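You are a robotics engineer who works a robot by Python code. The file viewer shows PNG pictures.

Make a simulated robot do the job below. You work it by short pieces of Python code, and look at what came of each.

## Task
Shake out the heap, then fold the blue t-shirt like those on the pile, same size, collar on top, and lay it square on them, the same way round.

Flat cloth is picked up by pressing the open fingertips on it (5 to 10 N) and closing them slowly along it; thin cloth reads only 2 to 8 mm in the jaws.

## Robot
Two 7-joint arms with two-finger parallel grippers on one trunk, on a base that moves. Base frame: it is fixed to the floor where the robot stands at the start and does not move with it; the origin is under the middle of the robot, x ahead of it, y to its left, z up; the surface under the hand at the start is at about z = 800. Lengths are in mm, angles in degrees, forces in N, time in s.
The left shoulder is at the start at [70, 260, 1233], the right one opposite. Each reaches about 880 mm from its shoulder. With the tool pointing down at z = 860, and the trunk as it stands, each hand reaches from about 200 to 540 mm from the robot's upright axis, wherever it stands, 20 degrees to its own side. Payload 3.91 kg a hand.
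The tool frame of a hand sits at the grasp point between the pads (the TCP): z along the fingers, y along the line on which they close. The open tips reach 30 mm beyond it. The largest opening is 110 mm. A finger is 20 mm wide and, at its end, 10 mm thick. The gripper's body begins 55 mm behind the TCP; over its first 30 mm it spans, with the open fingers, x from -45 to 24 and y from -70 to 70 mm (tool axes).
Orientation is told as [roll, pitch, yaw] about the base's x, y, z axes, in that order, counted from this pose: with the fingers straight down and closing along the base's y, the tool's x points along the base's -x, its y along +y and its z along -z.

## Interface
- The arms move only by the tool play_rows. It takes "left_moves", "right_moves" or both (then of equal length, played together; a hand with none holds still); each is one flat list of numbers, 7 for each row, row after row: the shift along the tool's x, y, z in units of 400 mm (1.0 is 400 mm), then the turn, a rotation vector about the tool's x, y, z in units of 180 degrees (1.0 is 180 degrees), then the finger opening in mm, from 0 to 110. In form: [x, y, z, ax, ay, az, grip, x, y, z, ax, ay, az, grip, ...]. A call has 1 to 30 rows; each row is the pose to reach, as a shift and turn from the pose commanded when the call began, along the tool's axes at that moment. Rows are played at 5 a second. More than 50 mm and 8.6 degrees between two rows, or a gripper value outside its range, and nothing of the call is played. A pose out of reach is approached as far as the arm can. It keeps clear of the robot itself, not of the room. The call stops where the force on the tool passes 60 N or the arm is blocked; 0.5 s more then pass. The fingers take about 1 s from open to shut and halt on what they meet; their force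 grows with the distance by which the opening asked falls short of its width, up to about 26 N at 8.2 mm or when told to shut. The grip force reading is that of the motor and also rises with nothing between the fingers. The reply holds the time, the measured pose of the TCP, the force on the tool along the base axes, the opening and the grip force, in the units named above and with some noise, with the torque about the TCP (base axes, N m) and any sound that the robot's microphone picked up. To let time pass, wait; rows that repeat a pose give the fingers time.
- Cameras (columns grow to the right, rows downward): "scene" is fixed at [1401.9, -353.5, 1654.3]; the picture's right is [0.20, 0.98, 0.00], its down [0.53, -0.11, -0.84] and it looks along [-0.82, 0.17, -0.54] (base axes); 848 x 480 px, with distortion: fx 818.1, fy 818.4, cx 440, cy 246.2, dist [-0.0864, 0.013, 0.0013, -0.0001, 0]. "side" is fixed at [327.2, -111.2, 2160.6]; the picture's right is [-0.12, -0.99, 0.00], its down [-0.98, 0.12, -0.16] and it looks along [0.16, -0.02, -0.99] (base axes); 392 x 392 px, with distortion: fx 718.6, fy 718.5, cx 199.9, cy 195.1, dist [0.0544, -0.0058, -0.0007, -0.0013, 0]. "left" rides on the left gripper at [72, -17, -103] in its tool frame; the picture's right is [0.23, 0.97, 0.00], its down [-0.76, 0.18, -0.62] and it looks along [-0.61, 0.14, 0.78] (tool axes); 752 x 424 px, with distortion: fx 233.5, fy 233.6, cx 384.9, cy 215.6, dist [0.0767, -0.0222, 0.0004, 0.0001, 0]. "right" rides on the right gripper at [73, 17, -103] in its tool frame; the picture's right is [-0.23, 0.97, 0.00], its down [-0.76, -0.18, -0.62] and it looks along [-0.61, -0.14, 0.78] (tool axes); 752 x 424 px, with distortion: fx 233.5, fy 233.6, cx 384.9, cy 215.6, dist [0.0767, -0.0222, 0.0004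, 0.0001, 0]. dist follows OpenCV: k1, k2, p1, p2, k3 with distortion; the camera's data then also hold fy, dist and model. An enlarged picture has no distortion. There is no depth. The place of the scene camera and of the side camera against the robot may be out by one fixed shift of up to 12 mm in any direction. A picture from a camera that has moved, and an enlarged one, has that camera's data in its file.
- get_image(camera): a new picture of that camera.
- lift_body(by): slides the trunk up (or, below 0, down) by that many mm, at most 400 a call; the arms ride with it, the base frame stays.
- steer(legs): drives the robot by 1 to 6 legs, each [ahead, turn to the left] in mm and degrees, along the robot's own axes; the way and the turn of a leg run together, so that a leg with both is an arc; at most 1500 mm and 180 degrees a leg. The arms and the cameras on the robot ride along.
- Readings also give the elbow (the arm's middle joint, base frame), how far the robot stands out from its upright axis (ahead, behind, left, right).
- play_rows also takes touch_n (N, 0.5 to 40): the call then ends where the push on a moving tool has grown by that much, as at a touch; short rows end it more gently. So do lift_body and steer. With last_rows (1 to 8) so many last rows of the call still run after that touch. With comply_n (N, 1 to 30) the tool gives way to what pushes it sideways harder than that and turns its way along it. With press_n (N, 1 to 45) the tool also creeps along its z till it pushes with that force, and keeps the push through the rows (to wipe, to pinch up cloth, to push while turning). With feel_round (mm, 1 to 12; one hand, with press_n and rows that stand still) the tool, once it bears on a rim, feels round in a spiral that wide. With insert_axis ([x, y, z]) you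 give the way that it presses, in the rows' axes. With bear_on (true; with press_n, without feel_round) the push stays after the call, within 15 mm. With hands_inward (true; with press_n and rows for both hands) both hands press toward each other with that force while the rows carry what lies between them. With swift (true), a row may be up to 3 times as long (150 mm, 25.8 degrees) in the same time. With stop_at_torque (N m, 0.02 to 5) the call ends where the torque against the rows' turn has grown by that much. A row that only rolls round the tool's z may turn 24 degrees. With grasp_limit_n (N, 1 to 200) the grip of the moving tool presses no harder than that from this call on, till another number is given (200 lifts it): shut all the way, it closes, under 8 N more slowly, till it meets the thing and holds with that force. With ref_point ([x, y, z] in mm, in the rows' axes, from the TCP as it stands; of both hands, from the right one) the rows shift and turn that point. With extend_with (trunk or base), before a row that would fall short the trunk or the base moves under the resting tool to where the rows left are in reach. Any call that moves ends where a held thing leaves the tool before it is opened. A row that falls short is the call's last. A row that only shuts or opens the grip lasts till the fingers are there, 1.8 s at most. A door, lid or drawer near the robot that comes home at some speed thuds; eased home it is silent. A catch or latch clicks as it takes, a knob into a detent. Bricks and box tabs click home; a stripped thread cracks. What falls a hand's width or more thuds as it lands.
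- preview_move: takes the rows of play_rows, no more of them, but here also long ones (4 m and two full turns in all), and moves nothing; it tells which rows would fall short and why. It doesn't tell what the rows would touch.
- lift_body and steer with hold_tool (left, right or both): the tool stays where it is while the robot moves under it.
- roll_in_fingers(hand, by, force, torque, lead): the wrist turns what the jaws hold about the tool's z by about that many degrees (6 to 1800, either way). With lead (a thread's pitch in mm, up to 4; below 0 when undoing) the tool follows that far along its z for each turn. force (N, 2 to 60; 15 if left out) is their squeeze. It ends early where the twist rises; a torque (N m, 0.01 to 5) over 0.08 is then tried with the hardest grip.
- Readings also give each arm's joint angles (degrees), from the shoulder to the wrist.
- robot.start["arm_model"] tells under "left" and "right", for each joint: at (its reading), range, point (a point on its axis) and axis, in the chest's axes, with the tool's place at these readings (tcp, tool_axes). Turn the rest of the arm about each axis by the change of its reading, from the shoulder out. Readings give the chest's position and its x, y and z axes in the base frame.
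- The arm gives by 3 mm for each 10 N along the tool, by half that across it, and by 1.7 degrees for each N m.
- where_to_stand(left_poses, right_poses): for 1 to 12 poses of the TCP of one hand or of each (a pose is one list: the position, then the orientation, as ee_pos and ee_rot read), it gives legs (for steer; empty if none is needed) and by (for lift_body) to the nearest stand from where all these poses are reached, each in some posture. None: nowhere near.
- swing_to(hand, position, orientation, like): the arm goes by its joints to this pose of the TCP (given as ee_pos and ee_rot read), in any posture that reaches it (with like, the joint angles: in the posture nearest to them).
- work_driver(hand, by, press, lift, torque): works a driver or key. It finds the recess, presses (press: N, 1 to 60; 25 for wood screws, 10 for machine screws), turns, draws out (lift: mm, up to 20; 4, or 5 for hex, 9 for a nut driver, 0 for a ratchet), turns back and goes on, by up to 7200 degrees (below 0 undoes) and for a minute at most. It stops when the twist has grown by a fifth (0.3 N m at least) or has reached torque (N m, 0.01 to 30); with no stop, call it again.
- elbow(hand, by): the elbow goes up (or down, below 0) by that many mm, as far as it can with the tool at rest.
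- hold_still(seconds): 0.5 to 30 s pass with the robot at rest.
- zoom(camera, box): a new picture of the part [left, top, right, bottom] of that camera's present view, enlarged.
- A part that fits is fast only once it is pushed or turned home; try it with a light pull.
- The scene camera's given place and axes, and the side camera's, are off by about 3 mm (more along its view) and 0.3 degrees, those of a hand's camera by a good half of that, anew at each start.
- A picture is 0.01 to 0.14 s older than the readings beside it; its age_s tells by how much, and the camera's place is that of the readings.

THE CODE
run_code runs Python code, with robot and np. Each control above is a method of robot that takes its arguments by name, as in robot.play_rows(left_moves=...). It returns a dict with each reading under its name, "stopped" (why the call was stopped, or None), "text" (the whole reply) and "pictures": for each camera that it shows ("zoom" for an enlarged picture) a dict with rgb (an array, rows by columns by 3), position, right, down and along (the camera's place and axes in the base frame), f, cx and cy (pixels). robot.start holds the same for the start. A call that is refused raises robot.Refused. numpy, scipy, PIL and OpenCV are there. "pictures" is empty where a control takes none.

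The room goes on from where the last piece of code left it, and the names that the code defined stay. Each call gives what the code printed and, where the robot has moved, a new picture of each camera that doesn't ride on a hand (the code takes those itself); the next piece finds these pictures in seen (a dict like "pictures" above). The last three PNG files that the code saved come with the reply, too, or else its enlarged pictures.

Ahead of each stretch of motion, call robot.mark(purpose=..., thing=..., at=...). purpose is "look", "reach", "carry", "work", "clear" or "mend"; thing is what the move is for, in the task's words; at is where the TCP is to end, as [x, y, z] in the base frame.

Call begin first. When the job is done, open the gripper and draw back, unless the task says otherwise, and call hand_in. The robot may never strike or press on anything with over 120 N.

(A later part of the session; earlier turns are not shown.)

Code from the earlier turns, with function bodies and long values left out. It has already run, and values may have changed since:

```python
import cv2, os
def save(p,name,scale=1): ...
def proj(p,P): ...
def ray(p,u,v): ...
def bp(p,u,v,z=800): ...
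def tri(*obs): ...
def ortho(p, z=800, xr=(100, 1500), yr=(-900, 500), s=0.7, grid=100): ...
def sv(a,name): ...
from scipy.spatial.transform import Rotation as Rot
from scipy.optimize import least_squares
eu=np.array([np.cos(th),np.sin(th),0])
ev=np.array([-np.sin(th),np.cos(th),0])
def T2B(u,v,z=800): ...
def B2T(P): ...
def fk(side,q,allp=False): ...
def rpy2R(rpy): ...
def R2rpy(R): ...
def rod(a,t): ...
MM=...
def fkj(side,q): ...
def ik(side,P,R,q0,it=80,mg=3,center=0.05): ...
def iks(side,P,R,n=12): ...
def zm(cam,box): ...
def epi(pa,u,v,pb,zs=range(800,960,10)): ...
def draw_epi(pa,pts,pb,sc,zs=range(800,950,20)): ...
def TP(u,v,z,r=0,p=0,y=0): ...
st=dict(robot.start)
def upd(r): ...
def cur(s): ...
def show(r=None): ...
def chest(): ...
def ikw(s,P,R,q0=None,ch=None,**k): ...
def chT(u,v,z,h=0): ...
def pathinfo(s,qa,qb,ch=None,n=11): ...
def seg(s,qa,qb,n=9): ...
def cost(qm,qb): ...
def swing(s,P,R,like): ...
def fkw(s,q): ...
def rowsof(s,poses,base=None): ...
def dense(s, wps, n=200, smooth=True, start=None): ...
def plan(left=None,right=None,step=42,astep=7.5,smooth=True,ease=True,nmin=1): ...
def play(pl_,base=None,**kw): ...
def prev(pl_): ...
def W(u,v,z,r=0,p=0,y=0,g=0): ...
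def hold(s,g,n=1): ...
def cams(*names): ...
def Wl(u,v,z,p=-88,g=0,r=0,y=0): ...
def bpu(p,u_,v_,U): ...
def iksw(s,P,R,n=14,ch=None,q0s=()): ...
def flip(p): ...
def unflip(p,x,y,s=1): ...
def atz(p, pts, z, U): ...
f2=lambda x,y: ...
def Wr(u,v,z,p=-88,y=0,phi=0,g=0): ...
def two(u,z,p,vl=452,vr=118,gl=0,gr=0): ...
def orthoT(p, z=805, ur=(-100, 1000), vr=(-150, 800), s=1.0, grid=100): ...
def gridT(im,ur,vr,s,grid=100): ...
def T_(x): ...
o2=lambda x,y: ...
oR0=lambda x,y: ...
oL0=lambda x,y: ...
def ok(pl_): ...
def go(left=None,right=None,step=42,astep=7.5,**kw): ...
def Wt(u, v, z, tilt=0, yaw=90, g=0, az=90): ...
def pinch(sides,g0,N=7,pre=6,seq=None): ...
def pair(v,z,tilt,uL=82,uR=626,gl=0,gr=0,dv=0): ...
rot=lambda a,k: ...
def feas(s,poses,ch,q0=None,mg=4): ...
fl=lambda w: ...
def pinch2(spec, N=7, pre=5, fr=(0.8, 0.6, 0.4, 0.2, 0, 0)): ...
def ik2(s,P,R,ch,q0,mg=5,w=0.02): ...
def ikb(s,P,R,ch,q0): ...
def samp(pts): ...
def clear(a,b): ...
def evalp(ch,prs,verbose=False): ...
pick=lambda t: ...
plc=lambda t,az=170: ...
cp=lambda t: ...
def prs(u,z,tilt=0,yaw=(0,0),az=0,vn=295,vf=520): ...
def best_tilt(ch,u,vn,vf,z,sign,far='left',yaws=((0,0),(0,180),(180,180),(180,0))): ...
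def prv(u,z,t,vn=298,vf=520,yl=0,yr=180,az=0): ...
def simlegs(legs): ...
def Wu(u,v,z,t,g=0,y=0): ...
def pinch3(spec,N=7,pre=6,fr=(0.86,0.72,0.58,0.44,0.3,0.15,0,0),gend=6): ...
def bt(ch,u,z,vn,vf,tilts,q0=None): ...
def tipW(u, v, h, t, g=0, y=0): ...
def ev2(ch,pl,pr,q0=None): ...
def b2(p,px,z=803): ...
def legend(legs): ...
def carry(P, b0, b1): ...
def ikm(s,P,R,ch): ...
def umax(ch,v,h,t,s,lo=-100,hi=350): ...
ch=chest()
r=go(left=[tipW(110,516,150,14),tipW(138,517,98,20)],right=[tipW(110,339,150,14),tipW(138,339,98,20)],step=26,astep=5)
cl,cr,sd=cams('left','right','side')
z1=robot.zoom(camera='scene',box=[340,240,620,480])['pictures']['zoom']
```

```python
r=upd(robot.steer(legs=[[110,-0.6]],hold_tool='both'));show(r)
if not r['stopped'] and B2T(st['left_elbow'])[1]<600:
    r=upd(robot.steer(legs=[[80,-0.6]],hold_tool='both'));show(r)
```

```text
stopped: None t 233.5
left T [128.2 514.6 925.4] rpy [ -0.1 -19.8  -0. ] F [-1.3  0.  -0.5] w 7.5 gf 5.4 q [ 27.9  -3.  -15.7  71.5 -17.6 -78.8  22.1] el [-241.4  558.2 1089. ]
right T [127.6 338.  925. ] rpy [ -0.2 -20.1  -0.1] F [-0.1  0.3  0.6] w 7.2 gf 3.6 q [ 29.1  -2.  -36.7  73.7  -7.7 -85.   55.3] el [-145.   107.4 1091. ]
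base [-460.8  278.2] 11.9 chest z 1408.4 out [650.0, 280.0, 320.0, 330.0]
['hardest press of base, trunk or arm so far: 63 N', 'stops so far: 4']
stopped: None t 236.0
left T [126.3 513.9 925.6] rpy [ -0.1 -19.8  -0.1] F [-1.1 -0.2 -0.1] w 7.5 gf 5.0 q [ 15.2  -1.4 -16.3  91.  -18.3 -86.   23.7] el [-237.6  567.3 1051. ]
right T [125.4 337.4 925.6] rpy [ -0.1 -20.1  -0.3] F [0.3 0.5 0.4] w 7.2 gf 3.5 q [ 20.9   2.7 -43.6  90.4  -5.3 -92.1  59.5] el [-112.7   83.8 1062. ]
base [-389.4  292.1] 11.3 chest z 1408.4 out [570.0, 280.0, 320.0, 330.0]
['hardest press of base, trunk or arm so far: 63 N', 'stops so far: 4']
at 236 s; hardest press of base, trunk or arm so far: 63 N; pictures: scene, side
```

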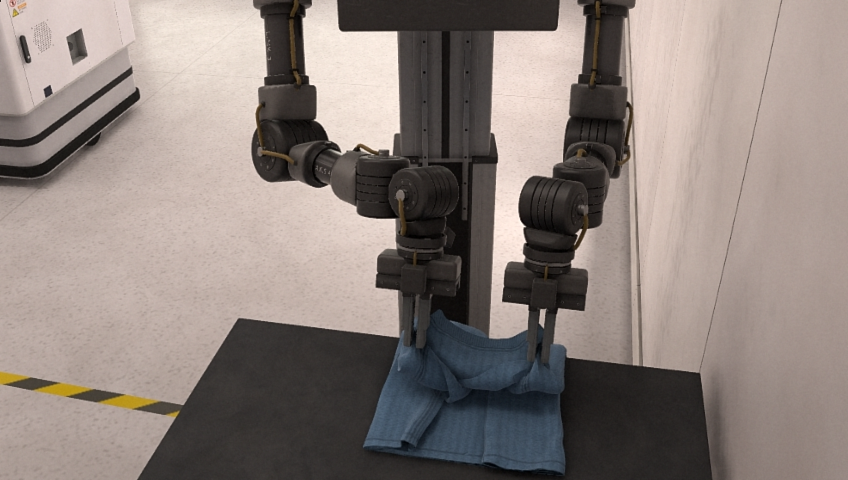

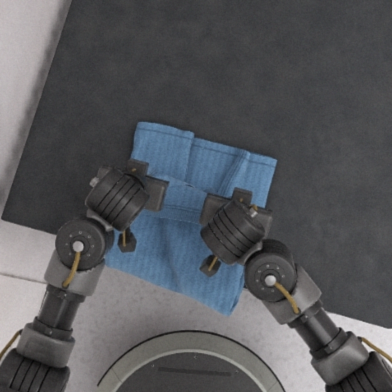

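```python
r=upd(robot.steer(legs=[[70,-0.3]],hold_tool='both'));show(r)
if not r['stopped'] and B2T(st['left_elbow'])[1]<620:
    r=upd(robot.steer(legs=[[62,-1.0]],hold_tool='both'));show(r)
ch=chest()
for u,h,t in((208,22,-30),(208,22,-34),(220,22,-28),(180,60,-15)):
    print(u,h,t)
    for s,v in(('left',517),('right',340)):
        q,e,pts=ikm(s,*tipW(u,v,h,t)[:2],ch);print('  ',s,round(e,1),q.round(),B2T(pts[1]).round())
```

```text
stopped: None t 238.5
left T [124.9 514.2 925.6] rpy [ -0.1 -19.8  -0.4] F [-1.5 -0.1 -0.3] w 7.5 gf 6.0 q [  5.5   1.  -18.9 104.2 -17.8 -89.4  25.7] el [-231.9  582.6 1035. ]
right T [124.2 338.1 925.3] rpy [ -0.1 -20.2  -0.5] F [0.1 0.7 0.5] w 7.2 gf 3.7 q [ 16.5   7.6 -52.1 101.6  -3.1 -96.8  66.2] el [ -70.1   61.1 1051. ]
base [-317.6  301.4] 11.0 chest z 1408.4 out [500.0, 280.0, 320.0, 360.0]
['hardest press of base, trunk or arm so far: 63 N', 'stops so far: 4']
stopped: None t 240.7
left T [124.8 514.1 925.6] rpy [ -0.1 -19.9  -0.3] F [-1.  -0.3 -0.3] w 7.5 gf 5.9 q [ -2.3   5.8 -23.3 114.5 -16.5 -90.8  30.5] el [-223.3  611.9 1030. ]
right T [123.5 338.3 925.1] rpy [ -0.  -20.3  -0.5] F [0.6 0.3 0.6] w 7.2 gf 3.9 q [  15.2   11.4  -61.9  109.2   -2.7 -100.2   74.9] el [ -22.1   43.9 1049. ]
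base [-257.3  315.1] 10.0 chest z 1408.4 out [430.0, 280.0, 350.0, 380.0]
['hardest press of base, trunk or arm so far: 63 N', 'stops so far: 4']
208 22 -30
   left 0.0 [  40.  -12.  -10.   30.   -0. -101.    6.] [  37.  548. 1144.]
   right 0.0 [ 49. -11.  -4.   6. -51. -81.  71.] [ 142.  196. 1190.]
208 22 -34
   left 4.6 [ 48. -12.  -7.  12.  -8. -94.  13.] [  73.  554. 1184.]
   right 0.1 [ 49. -12.   2.   6. -35. -87.  55.] [ 139.  199. 1188.]
220 22 -28
   left 0.0 [ 41. -12.  -9.  27.  -1. -98.   6.] [  45.  548. 1151.]
   right 0.0 [ 50. -11.  -6.   6. -50. -79.  70.] [ 145.  197. 1194.]
180 60 -15
   left 3.4 [  19.   -7.  -15.   76.    0. -111.    7.] [ -73.  554. 1065.]
   right 0.0 [  16.  -12.  -20.   78.    9. -110.   25.] [ -30.  182. 1063.]
at 241 s; hardest press of base, trunk or arm so far: 63 N; pictures: scene, side
```

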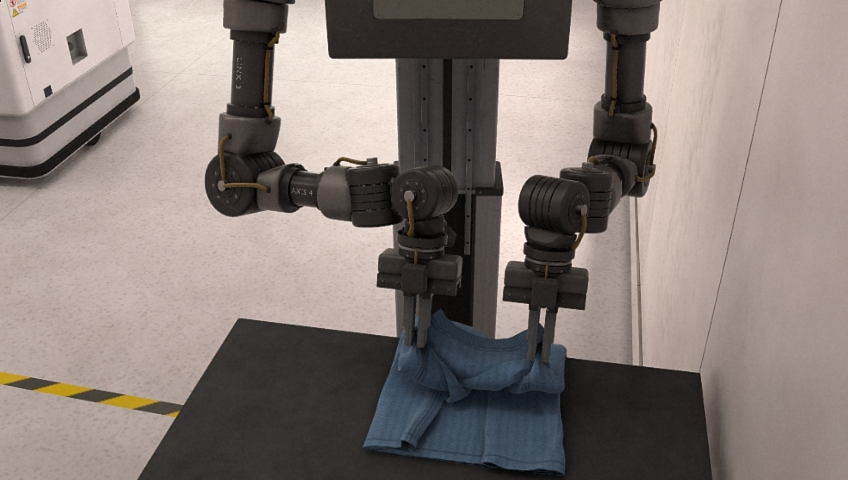

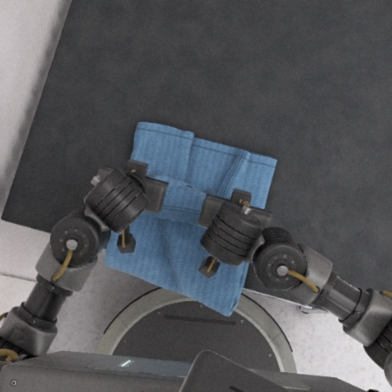

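```python
ch=chest()
path=[(175,75,10),(205,50,0),(218,38,-12),(216,32,-22),(212,28,-30)]
q0={s:st[s+'_joint angles'] for s in('left','right')}
for u,h,t in path:
    print(u,h,t)
    for s,v in(('left',517),('right',340)):
        q,e,pts=ik2(s,*tipW(u,v,h,t)[:2],ch,q0[s],mg=3);q0[s]=q;print('  ',s,round(e,1),q.round(),B2T(pts[1]).round())
p=plan(left=[tipW(u,517,h,t) for u,h,t in path],right=[tipW(u,340,h,t) for u,h,t in path],step=24,astep=5);ok(p)
```

```text
175 75 10
   left 0.0 [  6.   0. -24. 100.   4. -96.  10.] [-161.  586. 1036.]
   right 0.0 [ 11.   1. -42.  98.   2. -99.  50.] [ -53.   99. 1041.]
205 50 0
   left 0.0 [ 15.  -5. -19.  83.   4. -99.   6.] [-102.  565. 1052.]
   right 0.0 [ 14.  -7. -28.  84.   3. -99.  36.] [ -40.  149. 1051.]
218 38 -12
   left 0.0 [  24.   -8.  -15.   65.    3. -103.    5.] [ -44.  554. 1080.]
   right 0.0 [  20.  -12.  -17.   69.    4. -102.   27.] [  -6.  187. 1073.]
216 32 -22
   left 0.0 [  32.  -10.  -13.   49.    2. -104.    4.] [  -3.  549. 1108.]
   right 13.5 [  25.  -13.  -20.   59.   29. -107.    5.] [  21.  197. 1090.]
212 28 -30
   left 0.0 [  40.  -12.   -9.   30.    0. -101.    5.] [  40.  548. 1146.]
   right 28.4 [  28.  -13.  -19.   54.   33. -110.   -1.] [  34.  199. 1097.]
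12 rows: right hand would fall short: row 6, 7, 8, 9, 10, 11, 12 (row 6: the arm would meet the robot's body; short by 8.0 mm and 3.0 degrees; another posture of the arm reaches the last pose; with extend_with the robot looks for a place from which the rows are in reach)
at 241 s; hardest press of base, trunk or arm so far: 63 N; pictures: scene, side
```

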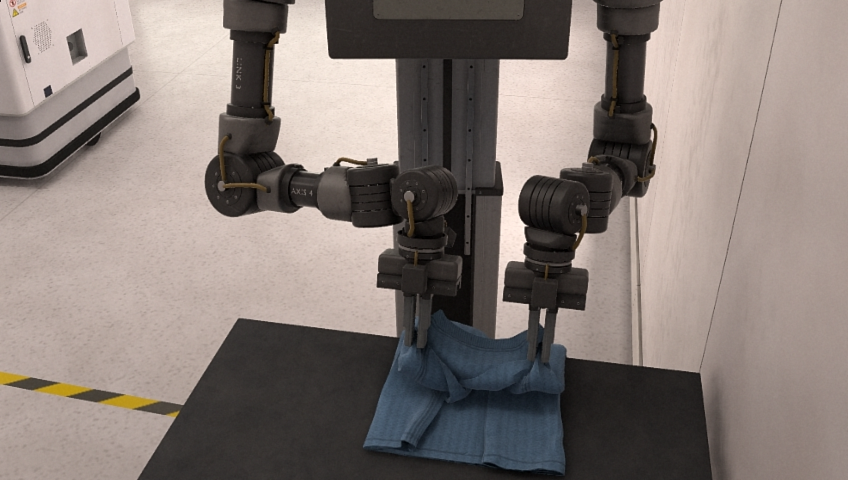

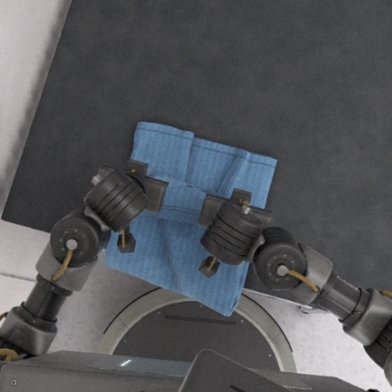

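```python
def tipL(u,v,h,t,lean=0,g=0,y=0):
    # tips at (u,v,800+h); tilt t toward +u, then lean toward +v
    R=Rot.from_rotvec(eu*np.radians(lean)).as_matrix()@Wu(u,v,900,t,g,y)[1]
    return (T2B(u,v,800+h)-30*R[:,2],R,g)
print(tipL(0,0,0,0,10)[1][:,2]@ev)
path=[(175,75,10,3),(205,50,0,7),(218,38,-12,10),(216,32,-22,12),(212,28,-31,12)]
for kl,kr in((0.4,1),(0.6,1.3),(0.3,0.7)):
    p=plan(left=[tipL(u,517,h,t,-l*kl) for u,h,t,l in path],right=[tipL(u,340,h,t,l*kr) for u,h,t,l in path],step=24,astep=5);ok(p)
q0={s:st[s+'_joint angles'] for s in('left','right')}
for u,h,t,l in path:
    print(u,h,t)
    for s,v,k in(('left',517,-.4),('right',340,1)):
        q,e,pts=ik2(s,*tipL(u,v,h,t,l*k)[:2],ch,q0[s],mg=3);q0[s]=q;print('  ',s,round(e,1),q.round(),B2T(pts[1]).round())
```

```text
0.17364817766693036
12 rows: right hand would fall short: row 5, 6, 7, 8, 9, 10, 11, 12 (row 5: the arm would meet the robot's body; short by 7.0 mm and 2.0 degrees; another posture of the arm reaches the last pose; with extend_with the robot looks for a place from which the rows are in reach)
12 rows: right hand would fall short: row 5, 6, 7, 8, 9, 10, 11, 12 (row 5: the arm would meet the robot's body; short by 11.0 mm and 3.0 degrees; another posture of the arm reaches the last pose; with extend_with the robot looks for a place from which the rows are in reach)
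12 rows: right hand would fall short: row 5, 6, 7, 8, 9, 10, 11, 12 (row 5: the arm would meet the robot's body; short by 4.0 mm and 1.0 degrees; another posture of the arm reaches the last pose; with extend_with the robot looks for a place from which the rows are in reach)
175 75 10
   left 0.0 [  6.  -1. -22. 100.   4. -96.   7.] [-164.  579. 1035.]
   right 0.0 [  8.   1. -38.  99.   2. -97.  47.] [ -67.  100. 1037.]
205 50 0
   left 0.0 [ 14.  -6. -15.  84.   4. -99.   2.] [-104.  556. 1052.]
   right 0.0 [ 10. -10. -20.  87.   3. -96.  27.] [ -65.  160. 1047.]
218 38 -12
   left 0.0 [  24.   -9.  -11.   66.    4. -103.    0.] [ -46.  549. 1080.]
   right 7.7 [  20.  -13.  -20.   70.   46. -102.  -14.] [ -11.  191. 1073.]
216 32 -22
   left 0.0 [  31.  -11.   -8.   50.    3. -104.   -1.] [  -4.  549. 1107.]
   right 21.1 [  25.  -13.  -19.   60.   58. -109.  -28.] [  23.  197. 1090.]
212 28 -31
   left 0.0 [  42.  -12.   -5.   27.    0. -100.    1.] [  46.  553. 1153.]
   right 32.6 [  28.  -13.  -15.   54.   50. -112.  -24.] [  36.  197. 1098.]
at 241 s; hardest press of base, trunk or arm so far: 63 N; pictures: scene, side
```

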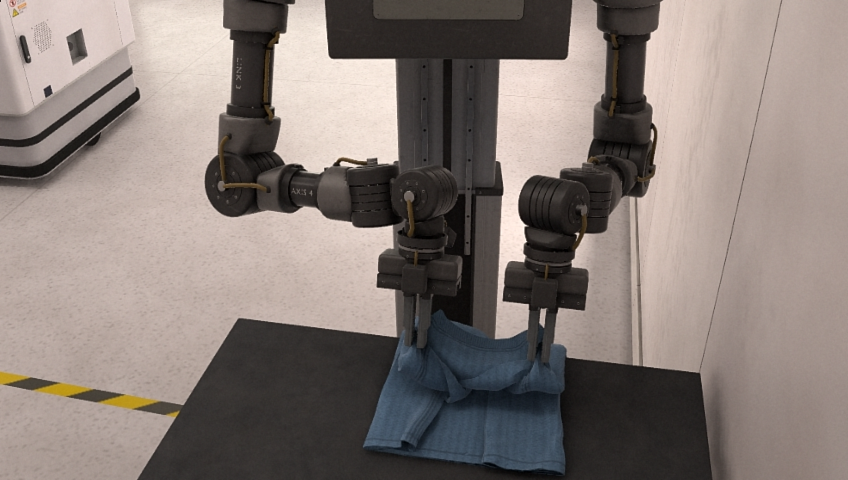

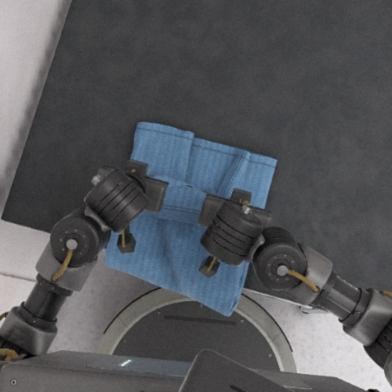

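```python
def okq(pl_):
    n=len(next(iter(pl_.values())));idx=np.unique(np.linspace(0,n-1,min(n,30)).astype(int))
    r=robot.preview_move(**{s+'_moves':rowsof(s,[p[i] for i in idx]) for s,p in pl_.items()})
    return n,r['text'][:150]
for name,path in (('A',[(175,75,10,.25),(205,50,0,.6),(218,38,-12,.85),(216,32,-22,1),(212,28,-30,1)]),):
  for lr in(-20,-12,-6,0):
    for y in(0,-12,12):
        p=plan(right=[tipL(u,340,h,t,l*lr,0,y*l) for u,h,t,l in path],step=24,astep=5);print(lr,y,okq(p))
```

```text
-20 0 (13, "right hand would fall short: row 8, 9, 10, 11, 12, 13 (row 8: the arm would meet the robot's body; short by 7.0 mm and 4.0 degrees; the last pose is i")
-20 -12 (13, "right hand would fall short: row 8, 9, 10, 11, 12, 13 (row 8: the arm would meet the robot's body; short by 6.0 mm and 4.0 degrees; the last pose is i")
-20 12 (13, "right hand would fall short: row 8, 9, 10, 11, 12, 13 (row 8: the arm would meet the robot's body; short by 8.0 mm and 5.0 degrees; the last pose is i")
-12 0 (12, "right hand would fall short: row 7, 8, 9, 10, 11, 12 (row 7: the arm would meet the robot's body; short by 4.0 mm and 2.0 degrees; the last pose is in")
-12 -12 (12, "right hand would fall short: row 7, 8, 9, 10, 11, 12 (row 7: the arm would meet the robot's body; short by 9.0 mm and 5.0 degrees; the last pose is in")
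-12 12 (12, "right hand would fall short: row 7, 8, 9, 10, 11, 12 (row 7: the arm would meet the robot's body; short by 5.0 mm and 2.0 degrees; another posture of ")
-6 0 (12, "right hand would fall short: row 6, 7, 8, 9, 10, 11, 12 (row 6: the arm would meet the robot's body; short by 5.0 mm and 2.0 degrees; the last pose is")
-6 -12 (12, "right hand would fall short: row 6, 7, 8, 9, 10, 11, 12 (row 6: the arm would meet the robot's body; short by 4.0 mm and 1.0 degrees; the last pose is")
-6 12 (12, "right hand would fall short: row 6, 7, 8, 9, 10, 11, 12 (row 6: the arm would meet the robot's body; short by 5.0 mm and 2.0 degrees; another posture ")
0 0 (12, "right hand would fall short: row 6, 7, 8, 9, 10, 11, 12 (row 6: the arm would meet the robot's body; short by 8.0 mm and 3.0 degrees; another posture ")
0 -12 (12, "right hand would fall short: row 6, 7, 8, 9, 10, 11, 12 (row 6: the arm would meet the robot's body; short by 6.0 mm and 2.0 degrees; the last pose is")
0 12 (12, "right hand would fall short: row 6, 7, 8, 9, 10, 11, 12 (row 6: the arm would meet the robot's body; short by 8.0 mm and 3.0 degrees; another posture ")
at 241 s; hardest press of base, trunk or arm so far: 63 N; pictures: scene, side
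```

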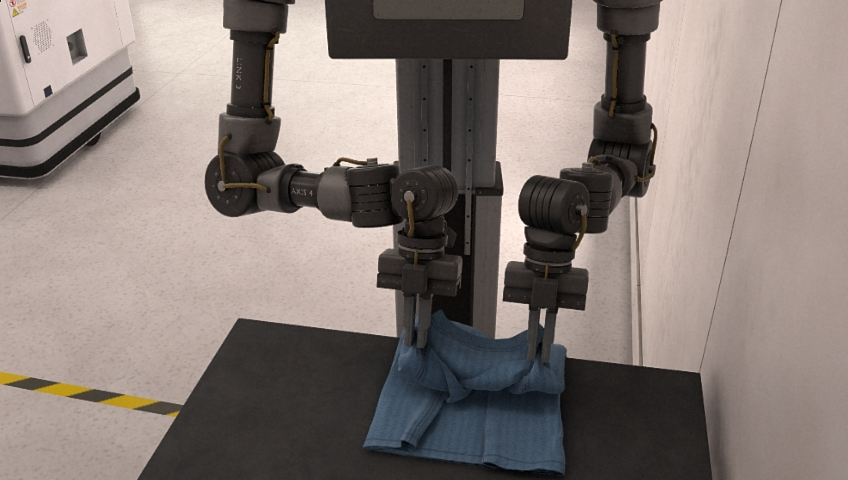

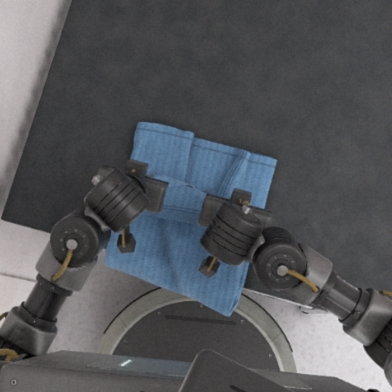

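```python
def ikfix(s,P,R,ch,q0,j5):
    c,Rc=ch;Pc=Rc.T@(P-c);Rr=Rc.T@R;ix=[0,1,2,3,5,6]
    lo=MM[s]['rg'][ix,0].copy();hi=MM[s]['rg'][ix,1].copy();lo[1]=-40
    def full(x): return np.r_[x[:4],j5,x[4:]]
    def f(x):
        p,r,_,_,_=fkj(s,full(x));return np.r_[p-Pc,cv2.Rodrigues(r@Rr.T)[0].ravel()*200]
    def J(x): return np.radians(fkj(s,full(x))[4])[:,ix]
    res=least_squares(f,np.clip(np.array(q0,float)[ix],lo+.1,hi-.1),J,bounds=(lo,hi),max_nfev=60)
    q=full(res.x);p,r,pts,_,_=fkj(s,q)
    return q,np.linalg.norm(res.fun),B2T(Rc@pts[3]+c)
def manifold(s,pose,ch,js=(-80,-60,-40,-20,0,20,40)):
    for j5 in js:
        best=None
        for q0 in([15,0,-40,90,j5,-95,50-j5],[40,-10,-10,30,j5,-85,20-j5]):
            q,e,el=ikfix(s,pose[0],pose[1],ch,q0,j5)
            if best is None or e<best[1]-0.1:best=(q,e,el)
        q,e,el=best
        if e<3: print('    ',q.round(),round(e,1),el.round())
ch=chest()
for u,h,t in[(135,98,20),(205,50,0),(218,38,-12),(216,32,-22),(212,28,-30)]:
    print(u,h,t);manifold('right',tipL(u,340,h,t),ch)
```

```text
135 98 20
     [   4.   -9.  -23.  104.  -80. -108.  109.] 0.0 [-103.  150. 1039.]
     [   6.   -2.  -33.  106.  -60. -104.  101.] 0.0 [ -85.  110. 1035.]
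     [   8.    4.  -43.  108.  -40. -102.   92.] 0.0 [ -66.   79. 1037.]
     [  11.    8.  -52.  109.  -20. -100.   82.] 0.0 [ -45.   58. 1042.]
     [  16.   11.  -62.  109.    0. -100.   72.] 0.0 [ -21.   45. 1050.]
     [  20.   13.  -73.  109.   20. -100.   62.] 0.0 [   5.   40. 1060.]
     [  26.   13.  -83.  108.   40. -102.   53.] 0.0 [  33.   46. 1073.]
205 50 0
     [  20.  -14.   -3.   71.  -80. -103.   97.] 0.0 [  -7.  191. 1075.]
     [  17.  -12.   -8.   77.  -60. -101.   81.] 0.0 [ -25.  179. 1064.]
     [  14.  -10.  -14.   81.  -40. -100.   66.] 0.0 [ -37.  167. 1057.]
     [ 13.  -9. -20.  83. -20. -99.  52.] 0.0 [ -42.  157. 1053.]
     [ 13.  -7. -27.  84.   0. -99.  38.] 0.0 [ -41.  150. 1051.]
     [ 15.  -6. -33.  83.  20. -99.  24.] 0.0 [ -34.  147. 1053.]
     [  17.   -6.  -39.   81.   40. -100.   10.] 0.0 [ -23.  150. 1057.]
218 38 -12
     [ 32. -13.   2.  48. -80. -98.  97.] 0.0 [  60.  191. 1110.]
     [  26.  -15.    2.   58.  -60. -103.   76.] 0.0 [  25.  197. 1092.]
     [  22.  -14.   -3.   65.  -40. -103.   60.] 0.0 [   6.  195. 1081.]
     [  20.  -13.   -9.   68.  -20. -103.   44.] 0.0 [  -4.  190. 1076.]
     [  20.  -13.  -16.   69.    0. -102.   30.] 0.0 [  -6.  187. 1073.]
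     [  21.  -12.  -22.   68.   20. -103.   15.] 0.0 [  -2.  187. 1075.]
     [  23.  -12.  -27.   65.   40. -103.   -0.] 0.0 [   7.  192. 1081.]
216 32 -22
     [  34.  -14.    6.   39.  -60. -100.   77.] 0.0 [  73.  196. 1122.]
     [  29.  -15.    4.   50.  -40. -104.   58.] 0.0 [  44.  203. 1105.]
     [  27.  -15.   -2.   55.  -20. -105.   42.] 0.0 [  29.  204. 1097.]
     [  26.  -15.   -9.   56.    0. -105.   26.] 0.0 [  24.  205. 1095.]
     [  27.  -15.  -15.   55.   20. -105.   11.] 0.0 [  28.  208. 1098.]
     [  29.  -16.  -19.   50.   40. -104.   -6.] 0.0 [  37.  217. 1107.]
212 28 -30
     [  37.  -14.    7.   32.  -40. -101.   58.] 0.0 [  86.  201. 1134.]
     [  33.  -16.    3.   41.  -20. -104.   41.] 0.0 [  63.  209. 1120.]
     [  32.  -16.   -3.   43.    0. -105.   24.] 0.0 [  55.  214. 1117.]
     [  33.  -17.   -8.   41.   20. -104.    8.] 0.0 [  58.  221. 1123.]
     [  37.  -19.  -10.   32.   40. -101.  -10.] 0.0 [  72.  236. 1142.]
at 241 s; hardest press of base, trunk or arm so far: 63 N; pictures: none, as the robot has not moved
```

```python
def bestj2(s,pose,ch,js=(-60,-40,-20,0,20)):
    out=None
    for j5 in js:
        for q0 in([20,-8,-20,70,j5,-100,35-.7*j5],):
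            q,e,el=ikfix(s,pose[0],pose[1],ch,q0,j5)
            if e<1.5 and q[5]>-108 and (out is None or q[1]>out[1]): out=q
    return None if out is None else (round(out[1],1),int(out[3]),int(out[4]),round(out[5]))
ch=chest()
for u,h,t in[(205,50,0),(218,38,-12),(216,32,-22),(212,28,-30)]:
    print(u,h,t)
    print('  R',[(l,bestj2('right',tipL(u,340,h,t,l),ch)) for l in(-30,-15,0,15,30)])
    print('  L',[(l,bestj2('left',tipL(u,517,h,t,-l),ch)) for l in(-30,-15,0,15,30)])
```

```text
205 50 0
  R [(-30, None), (-15, (np.float64(-5.2), 72, 20, -106)), (0, (np.float64(-5.9), 83, 20, -99)), (15, (np.float64(-14.6), 88, 20, -93)), (30, (np.float64(-27.4), 84, -60, -92))]
  L [(-30, (np.float64(1.2), 69, 20, -107)), (-15, (np.float64(1.7), 78, 20, -102)), (0, (np.float64(-3.8), 82, 20, -99)), (15, (np.float64(-12.7), 82, 20, -99)), (30, (np.float64(-19.3), 77, 20, -103))]
218 38 -12
  R [(-30, (np.float64(-17.0), 36, 0, -105)), (-15, (np.float64(-12.0), 56, 20, -106)), (0, (np.float64(-11.9), 68, 20, -103)), (15, (np.float64(-16.8), 74, 20, -99)), (30, (np.float64(-23.0), 67, -60, -99))]
  L [(-30, (np.float64(-7.6), 49, 0, -105)), (-15, (np.float64(-5.9), 60, 0, -104)), (0, (np.float64(-7.9), 64, 20, -103)), (15, (np.float64(-11.5), 52, -60, -102)), (30, (np.float64(-11.1), 44, -60, -102))]
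216 32 -22
  R [(-30, None), (-15, (np.float64(-15.0), 30, -40, -101)), (0, (np.float64(-13.6), 39, -60, -100)), (15, (np.float64(-16.0), 49, -60, -102)), (30, (np.float64(-18.1), 50, -60, -102))]
  L [(-30, (np.float64(-15.3), 24, 0, -100)), (-15, (np.float64(-10.2), 40, -20, -103)), (0, (np.float64(-7.2), 23, -60, -91)), (15, (np.float64(-5.1), 22, -60, -91)), (30, (np.float64(-7.5), 29, -40, -99))]
212 28 -30
  R [(-30, None), (-15, (np.float64(-16.9), 10, -20, -93)), (0, (np.float64(-14.0), 32, -40, -101)), (15, (np.float64(-10.7), 28, -60, -95)), (30, (np.float64(-10.8), 30, -60, -96))]
  L [(-30, None), (-15, (np.float64(-16.1), 10, 0, -93)), (0, (np.float64(-10.7), 25, -20, -99)), (15, (np.float64(-9.1), 24, -20, -99)), (30, None)]
at 241 s; hardest press of base, trunk or arm so far: 63 N; pictures: none, as the robot has not moved
```

```python
paths={'A':[(175,75,10,0),(205,50,0,0),(218,38,-12,0),(216,32,-22,0),(212,28,-30,0)],
'B':[(175,75,12,-2),(215,45,2,-6),(238,36,-10,-6),(235,32,-20,0),(214,28,-30,10)]}
for nm,path in paths.items():
    for dv in(0,15,30,45):
        p=plan(right=[tipL(u,340-dv,h,t,l) for u,h,t,l in path],step=24,astep=5);print(nm,'R',dv,okq(p))
    for dv in(0,15,30):
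        p=plan(left=[tipL(u-dv*.4,517-dv,h,t,-l) for u,h,t,l in path],step=24,astep=5);print(nm,'L',dv,okq(p))
```

```text
A R 0 (12, "right hand would fall short: row 6, 7, 8, 9, 10, 11, 12 (row 6: the arm would meet the robot's body; short by 8.0 mm and 3.0 degrees; another posture ")
A R 15 (12, "right hand would fall short: row 7, 8, 9, 10, 11, 12 (row 7: the arm would meet the robot's body; short by 4.0 mm and 2.0 degrees; another posture of ")
A R 30 (12, "right hand would fall short: row 9, 10, 11, 12 (row 9: the arm would meet the robot's body; short by 7.0 mm and 7.0 degrees; another posture of the ar")
A R 45 (12, "right hand would fall short: row 9, 10, 11, 12 (row 9: the arm would meet the robot's body; short by 4.0 mm and 5.0 degrees; another posture of the ar")
A L 0 (12, 'every row is in reach')
A L 15 (11, 'every row is in reach')
A L 30 (12, "left hand would fall short: row 9, 10, 11, 12 (row 9: the arm would meet the robot's body; short by 6.0 mm and 7.0 degrees; another posture of the arm")
B R 0 (13, "right hand would fall short: row 7, 8, 9, 10, 11, 12, 13 (row 7: the arm would meet the robot's body; short by 14.0 mm and 6.0 degrees; another postur")
B R 15 (14, "right hand would fall short: row 8, 9, 10, 11, 12, 13, 14 (row 8: the arm would meet the robot's body; short by 5.0 mm and 3.0 degrees; another postur")
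B R 30 (14, 'every row is in reach')
B R 45 (14, 'every row is in reach')
B L 0 (13, 'every row is in reach')
B L 15 (13, 'every row is in reach')
B L 30 (13, 'every row is in reach')
at 241 s; hardest press of base, trunk or arm so far: 63 N; pictures: scene, side
```

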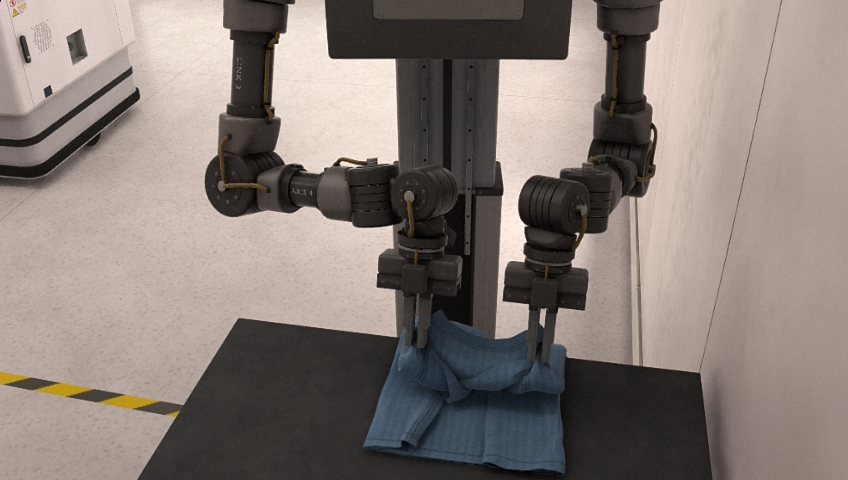

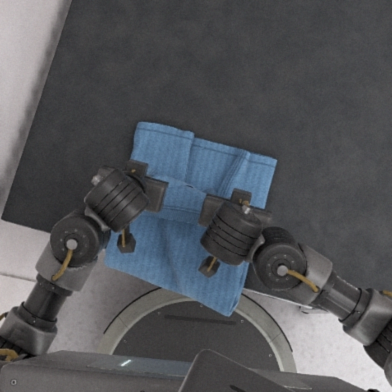

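```python
def asif(w,dh,dx=0):
    # the pose as the robot would see it after going dx ahead and turning dh
    x,y,h=st['robot x, y, heading'];c=np.array([x,y,0]);f=np.array([np.cos(np.radians(h)),np.sin(np.radians(h)),0])
    Rz=Rot.from_euler('z',-dh,degrees=True).as_matrix()
    return (c+Rz@(w[0]-c-dx*f),Rz@w[1],w[2])
pathR=[(175,75,12,-2),(215,45,2,-6),(238,36,-10,-6),(235,32,-20,0),(214,28,-30,10)]
pathR2=[(175,75,12,-2),(210,48,2,-6),(228,38,-10,-8),(228,32,-20,-2),(214,28,-30,6)]
pathL=[(175,75,12,0),(210,48,2,2),(228,38,-10,2),(228,32,-20,0),(214,28,-30,-8)]
for dh,dx in((2.5,0),(3,0),(3.5,0),(4,0),(3,-10),(3.5,-10)):
    print(dh,dx)
    for nm,path in(('R',pathR),('R2',pathR2)):
        print('  ',nm,okq(plan(right=[asif(tipL(u,340,h,t,l),dh,dx) for u,h,t,l in path],step=24,astep=5)))
    print('   L',okq(plan(left=[asif(tipL(u,517,h,t,l),dh,dx) for u,h,t,l in pathL],step=24,astep=5)))
```

```text
2.5 0
   R (14, "right hand would fall short: row 9, 10, 11, 12, 13, 14 (row 9: the arm would meet the robot's body; short by 4.0 mm and 5.0 degrees; another posture o")
   R2 (13, "right hand would fall short: row 9, 10, 11, 12, 13 (row 9: the arm would meet the robot's body; short by 4.0 mm and 5.0 degrees; another posture of th")
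   L (13, 'every row is in reach')
3 0
   R (14, "right hand would fall short: row 9, 10, 11, 12, 13, 14 (row 9: the arm would meet the robot's body; short by 3.0 mm and 4.0 degrees; another posture o")
   R2 (13, "right hand would fall short: row 10, 11, 12, 13 (row 10: the arm would meet the robot's body; short by 5.0 mm and 7.0 degrees; another posture of the ")
   L (13, 'every row is in reach')
3.5 0
   R (14, "right hand would fall short: row 10, 11, 12, 13, 14 (row 10: the arm would meet the robot's body; short by 2.0 mm and 4.0 degrees; another posture of ")
   R2 (13, "right hand would fall short: row 10, 11, 12, 13 (row 10: the arm would meet the robot's body; short by 3.0 mm and 5.0 degrees; another posture of the ")
   L (13, 'every row is in reach')
4 0
   R (14, 'every row is in reach')
   R2 (13, "right hand would fall short: row 10, 11, 12, 13 (row 10: the arm would meet the robot's body; short by 3.0 mm and 5.0 degrees; another posture of the ")
   L (13, 'every row is in reach')
3 -10
   R (14, 'every row is in reach')
   R2 (14, 'every row is in reach')
   L (14, 'left hand would fall short: row 14 (row 14: the arm is stretched; short by 4.0 mm and 4.0 degrees; the last pose is in reach with the trunk moved by -')
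3.5 -10
   R (14, 'every row is in reach')
   R2 (14, 'every row is in reach')
   L (14, 'left hand would fall short: row 13, 14 (row 13: the arm is stretched; short by 4.0 mm and 4.0 degrees; the last pose is in reach with the trunk moved ')
at 241 s; hardest press of base, trunk or arm so far: 63 N; pictures: scene, side
```

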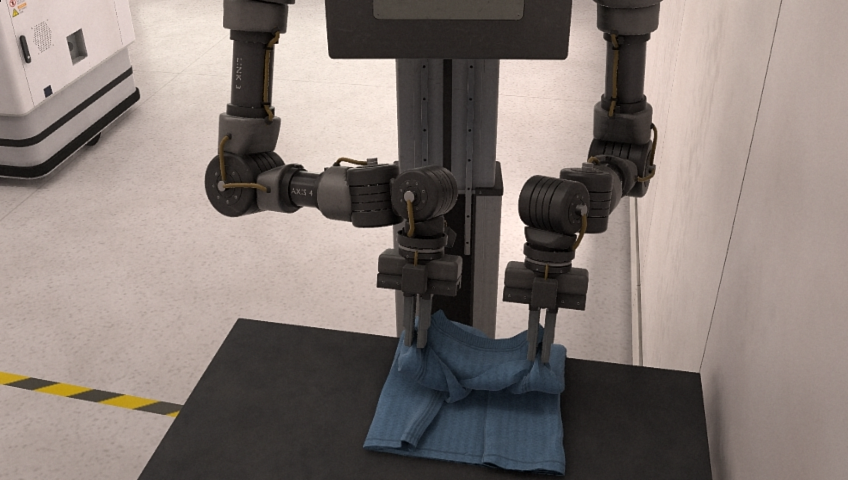

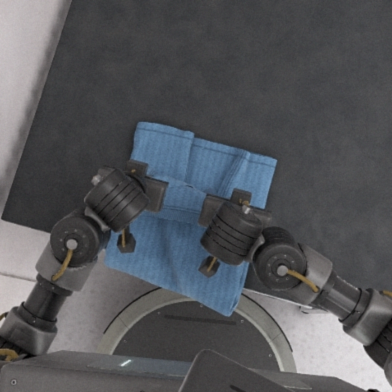

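```python
r=upd(robot.steer(legs=[[0,4.2]],hold_tool='both'));show(r)
pR=[(175,75,12,-2),(213,46,2,-6),(234,37,-10,-7),(233,32,-20,-1),(214,28,-30,9)]
pL=[(175,75,12,0),(213,46,2,2),(231,37,-10,2),(230,32,-20,0),(214,28,-30,-8)]
p=plan(left=[tipL(u,517,h,t,l) for u,h,t,l in pL],right=[tipL(u,340,h,t,l) for u,h,t,l in pR],step=24,astep=5)
good=ok(p)
```

```text
stopped: None t 242.8
left T [125.4 513.6 925.4] rpy [ -0.1 -19.7  -0.2] F [-1.2  0.  -0.3] w 7.5 gf 5.7 q [  0.6   4.1 -26.5 111.3 -17.5 -90.8  30.2] el [-224.2  606.2 1030. ]
right T [123.5 338.1 924.9] rpy [  0.  -20.2  -0.3] F [ 0.3 -0.1  1.1] w 7.2 gf 3.4 q [  14.    14.6  -60.9  112.1   -1.3 -101.    76.8] el [  -5.9   38.6 1050. ]
base [-256.7  316.7] 14.2 chest z 1408.4 out [440.0, 280.0, 340.0, 400.0]
['hardest press of base, trunk or arm so far: 63 N', 'stops so far: 4']
13 rows: left hand would fall short: row 13 (row 13: the arm is stretched; short by 4.0 mm and 3.0 degrees; the last pose is in reach with the trunk moved by -150.0 mm; with extend_with the robot looks for a place from which the rows are in reach)
right hand would fall short: row 10, 11, 12, 13 (row 10: the arm would meet the robot's body; short by 2.0 mm and 5.0 degrees; another posture of the arm reaches the last pose; with extend_with the robot looks for a place from which the rows are in reach)
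at 243 s; hardest press of base, trunk or arm so far: 63 N; pictures: scene, side
```

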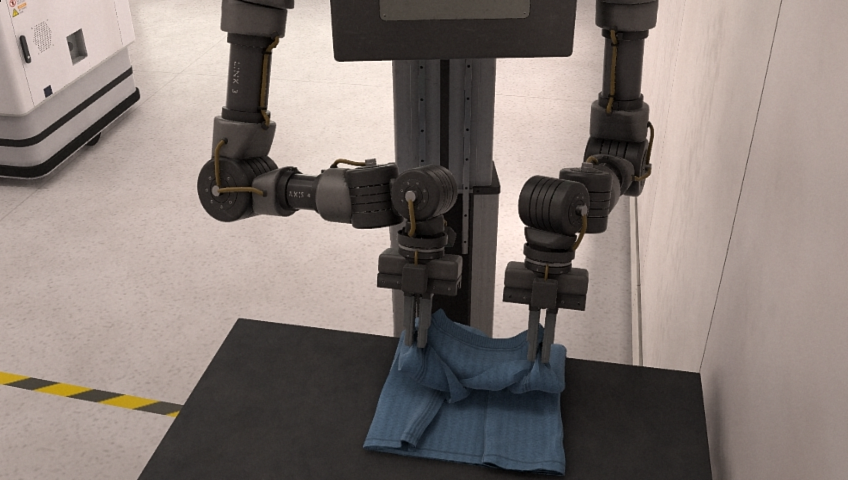

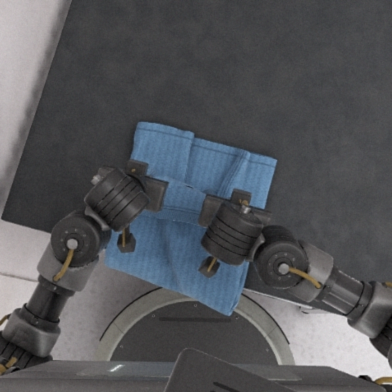

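```python
for nm,pR in {'a':[(175,75,12,-2),(215,45,2,-6),(238,34,-10,-6),(238,26,-20,0),(216,24,-29,8)],
 'b':[(175,75,12,-2),(215,45,2,-4),(236,32,-10,-3),(236,24,-20,3),(218,22,-28,8)],
 'c':[(175,75,12,-2),(215,45,2,-4),(242,34,-10,-3),(244,26,-20,3),(222,24,-29,8)],
 'd':[(175,75,12,-2),(212,42,2,-4),(228,28,-10,-3),(228,20,-20,3),(216,20,-28,8)]}.items():
    print(nm,okq(plan(right=[tipL(u,340,h,t,l) for u,h,t,l in pR],step=24,astep=5)))
for nm,pL in {'a':[(175,75,12,0),(213,45,2,2),(231,34,-10,2),(230,26,-20,0),(212,24,-28,-5)],
 'b':[(175,75,12,0),(213,45,2,2),(228,32,-10,2),(226,24,-20,0),(212,22,-27,-3)]}.items():
    print('L',nm,okq(plan(left=[tipL(u,517,h,t,l) for u,h,t,l in pL],step=24,astep=5)))
```

```text
a (13, "right hand would fall short: row 13 (row 13: the arm would meet the robot's body; short by 6.0 mm and 2.0 degrees; another posture of the arm reaches ")
b (12, "right hand would fall short: row 8, 9, 10, 11, 12 (row 8: the arm would meet the robot's body; short by 6.0 mm and 5.0 degrees; another posture of the")
c (13, "right hand would fall short: row 10, 11, 12, 13 (row 10: the arm would meet the robot's body; short by 7.0 mm and 7.0 degrees; another posture of the ")
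d (12, "right hand would fall short: row 8, 9, 10, 11, 12 (row 8: the arm would meet the robot's body; short by 6.0 mm and 5.0 degrees; another posture of the")
L a (12, 'every row is in reach')
L b (12, 'every row is in reach')
at 243 s; hardest press of base, trunk or arm so far: 63 N; pictures: scene, side
```

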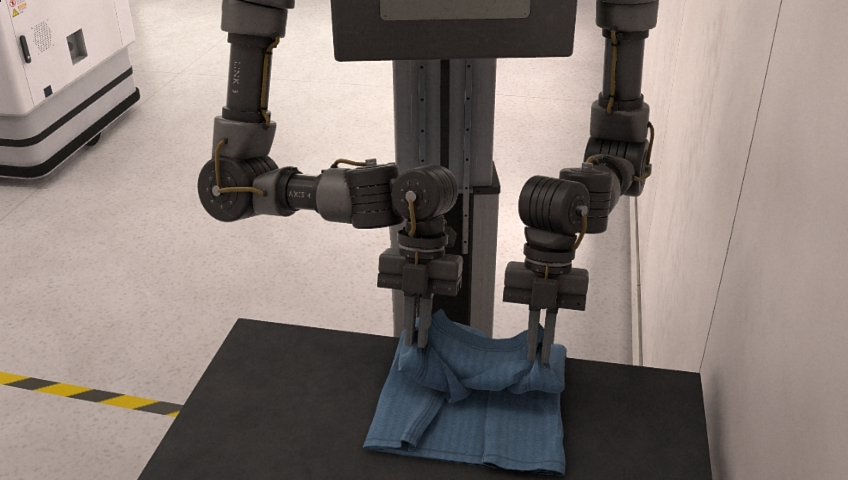

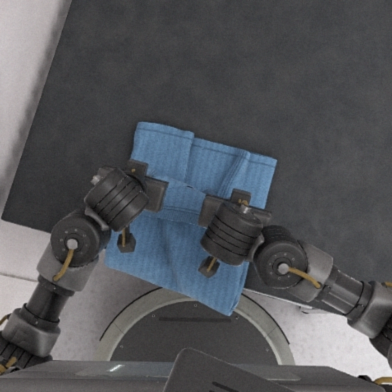

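```python
pL=[(175,75,12,0),(213,45,2,2),(231,34,-10,2),(230,27,-20,0),(212,24,-28,-5)]
pick=None
for nm,pR in {'e':[(175,75,12,-2),(213,45,2,-6),(232,34,-10,-8),(231,27,-20,-4),(214,24,-29,2)],
 'f':[(175,75,12,-2),(215,45,2,-6),(236,34,-10,-7),(236,27,-20,-2),(216,24,-29,4)],
 'g':[(175,75,12,-2),(215,45,2,-6),(238,34,-10,-6),(238,26,-20,0),(218,24,-30,8)]}.items():
    n,t=okq(plan(right=[tipL(u,336,h,t,l) for u,h,t,l in pR],step=24,astep=5));print(nm,t)
    if pick is None and 'every' in t: pick=pR
if pick:
    r=go(left=[tipL(u,515,h,t,l) for u,h,t,l in pL],right=[tipL(u,336,h,t,l) for u,h,t,l in pick],step=24,astep=5)
    cl,cr,sd=cams('left','right','side')
    sv(np.vstack([flip(cl),flip(cr)]),'b.png')
    sv(orthoT(sd,810,(-200,600),(100,700),1.3,50),'c.png')
    z1=robot.zoom(camera='scene',box=[330,280,610,480])['pictures']['zoom'];save(z1,'a.png',1.0)
```

```text
e every row is in reach
f every row is in reach
g every row is in reach
13 rows: every row is in reach
stopped: None t 247.5
left T [226.2 517.3 850.9] rpy [-5.7 27.8 -2.6] F [2.1 0.1 2.9] w 7.5 gf 6.3 q [ 48.2 -14.6  -5.6  12.6  -8.4 -90.1   9. ] el [  57.2  561.6 1188. ]
right T [228.4 335.5 850.3] rpy [ 2.3 28.6  1.3] F [ 0.4 -0.1  1.3] w 7.2 gf 4.3 q [  30.1  -13.4   14.1   47.1  -39.9 -106.9   53.6] el [  61.4  210.5 1103. ]
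base [-256.7  316.7] 14.2 chest z 1408.3 out [670.0, 280.0, 330.0, 330.0]
["left joints allow a turn about the tool's z of: [180.0, -180.0]", "right joints allow a turn about the tool's z of: [0.0, -260.0]", 'hardest press of base, trunk or arm so far: 63 N', 'stops so far: 4']
at 248 s; hardest press of base, trunk or arm so far: 63 N; pictures: scene, side, b.png, c.png, a.png
```

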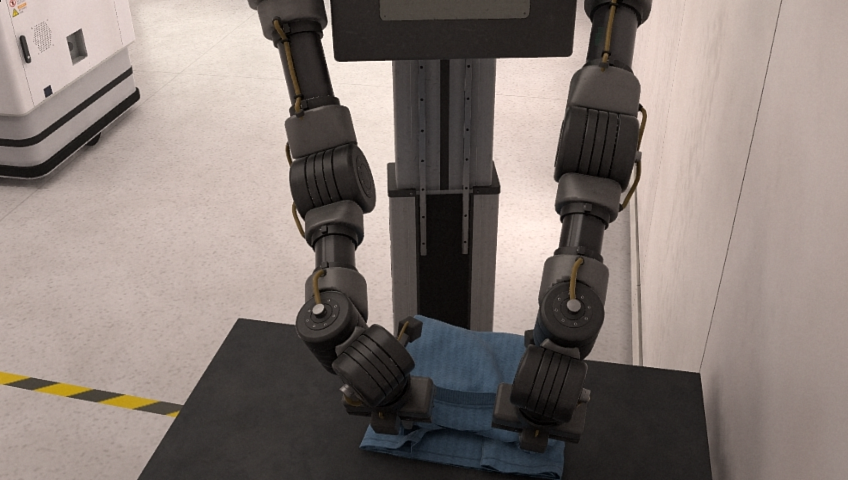

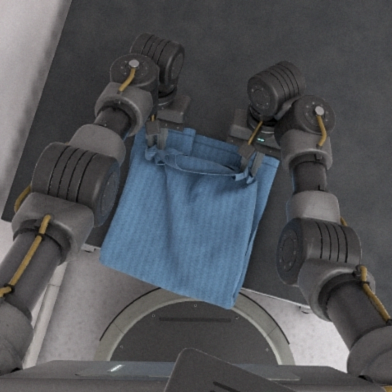

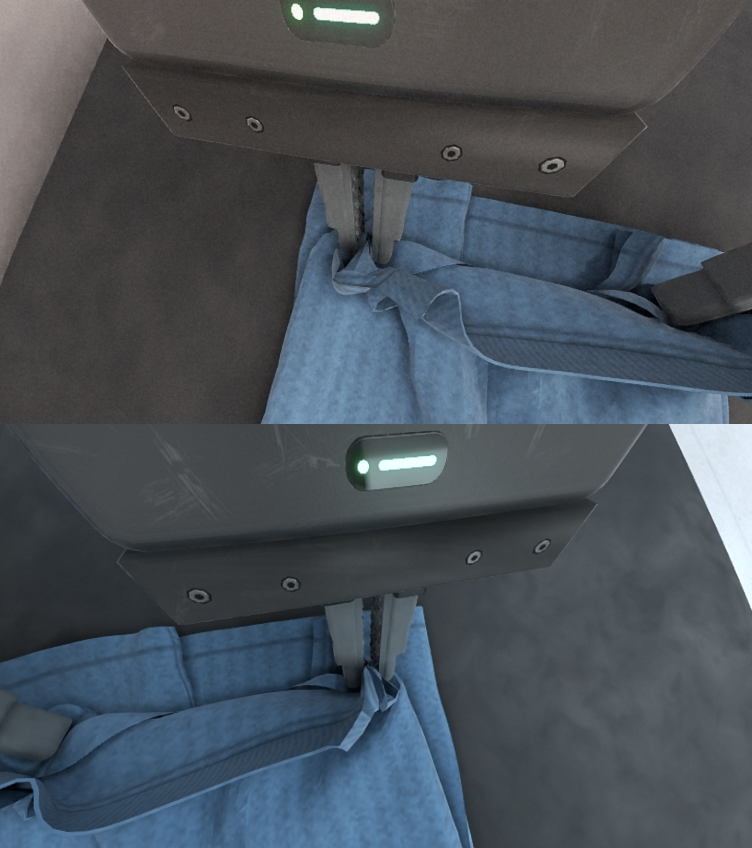

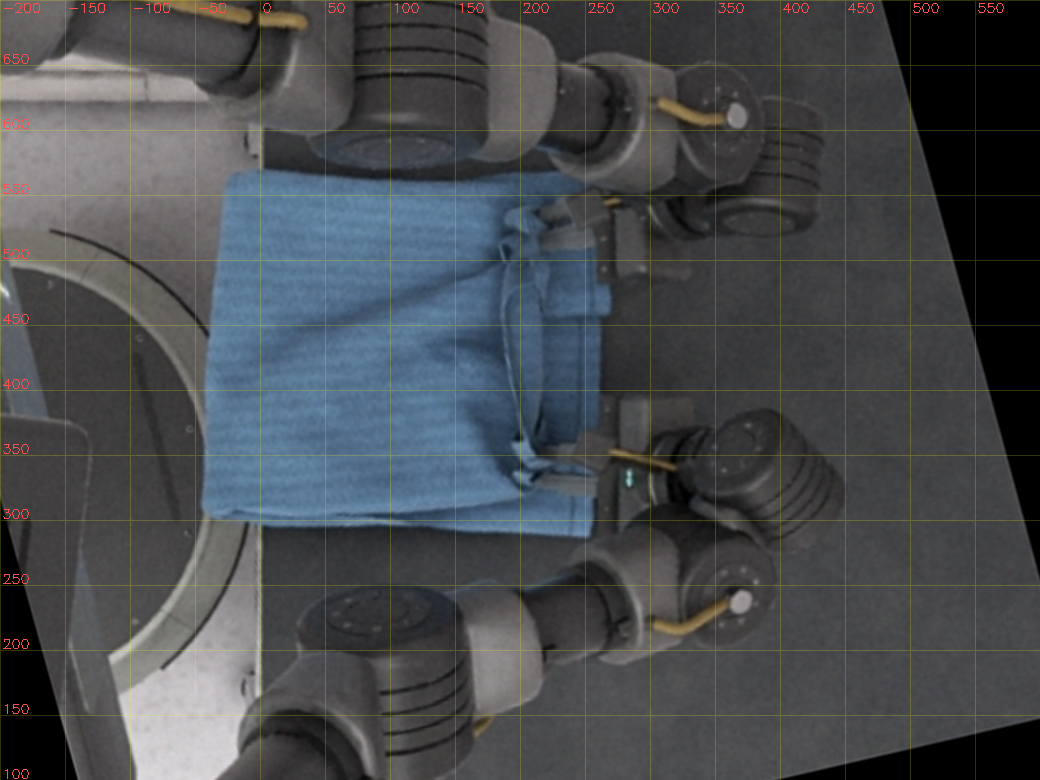

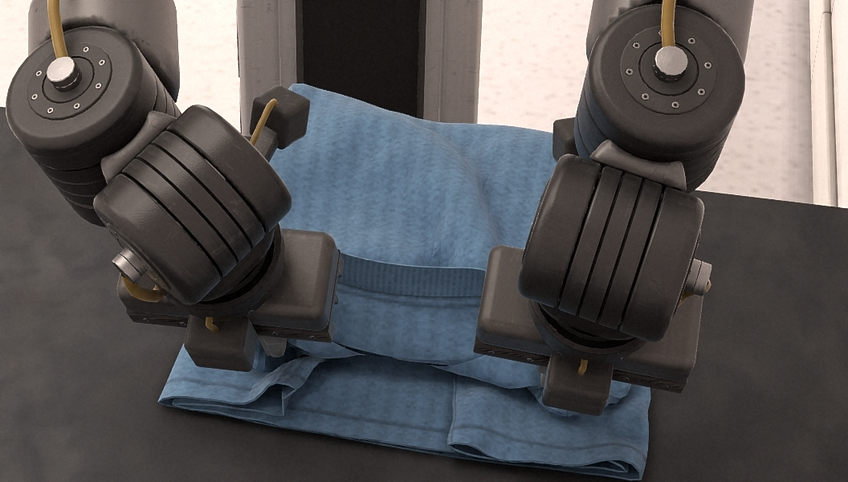

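```python
cands={'a':([(228,45,-22,0),(245,75,-10,0),(240,105,5,0)],[(232,45,-22,-3),(248,75,-10,-6),(240,105,5,-2)]),
'b':([(232,35,-20,0),(255,60,-8,0),(250,100,8,0)],[(236,35,-20,-4),(258,60,-8,-7),(250,100,8,-2)]),
'c':([(236,32,-18,0),(262,50,-6,0),(262,95,10,0)],[(240,32,-18,-4),(265,50,-6,-6),(262,95,10,-2)])}
for nm,(a,b) in cands.items():
    print(nm,okq(plan(left=[tipL(u,515,h,t,l) for u,h,t,l in a],step=24,astep=5)),okq(plan(right=[tipL(u,336,h,t,l) for u,h,t,l in b],step=24,astep=5)))
```

```text
a (8, 'every row is in reach') (9, "right hand would fall short: row 5, 6, 7, 8, 9 (row 5: the arm would meet the robot's body; short by 11.0 mm and 4.0 degrees; another posture of the a")
b (9, 'every row is in reach') (9, "right hand would fall short: row 7 (row 7: the arm would meet the robot's body; short by 12.0 mm and 5.0 degrees; another posture of the arm reaches t")
c (9, 'every row is in reach') (10, 'every row is in reach')
at 248 s; hardest press of base, trunk or arm so far: 63 N; pictures: scene, side
```

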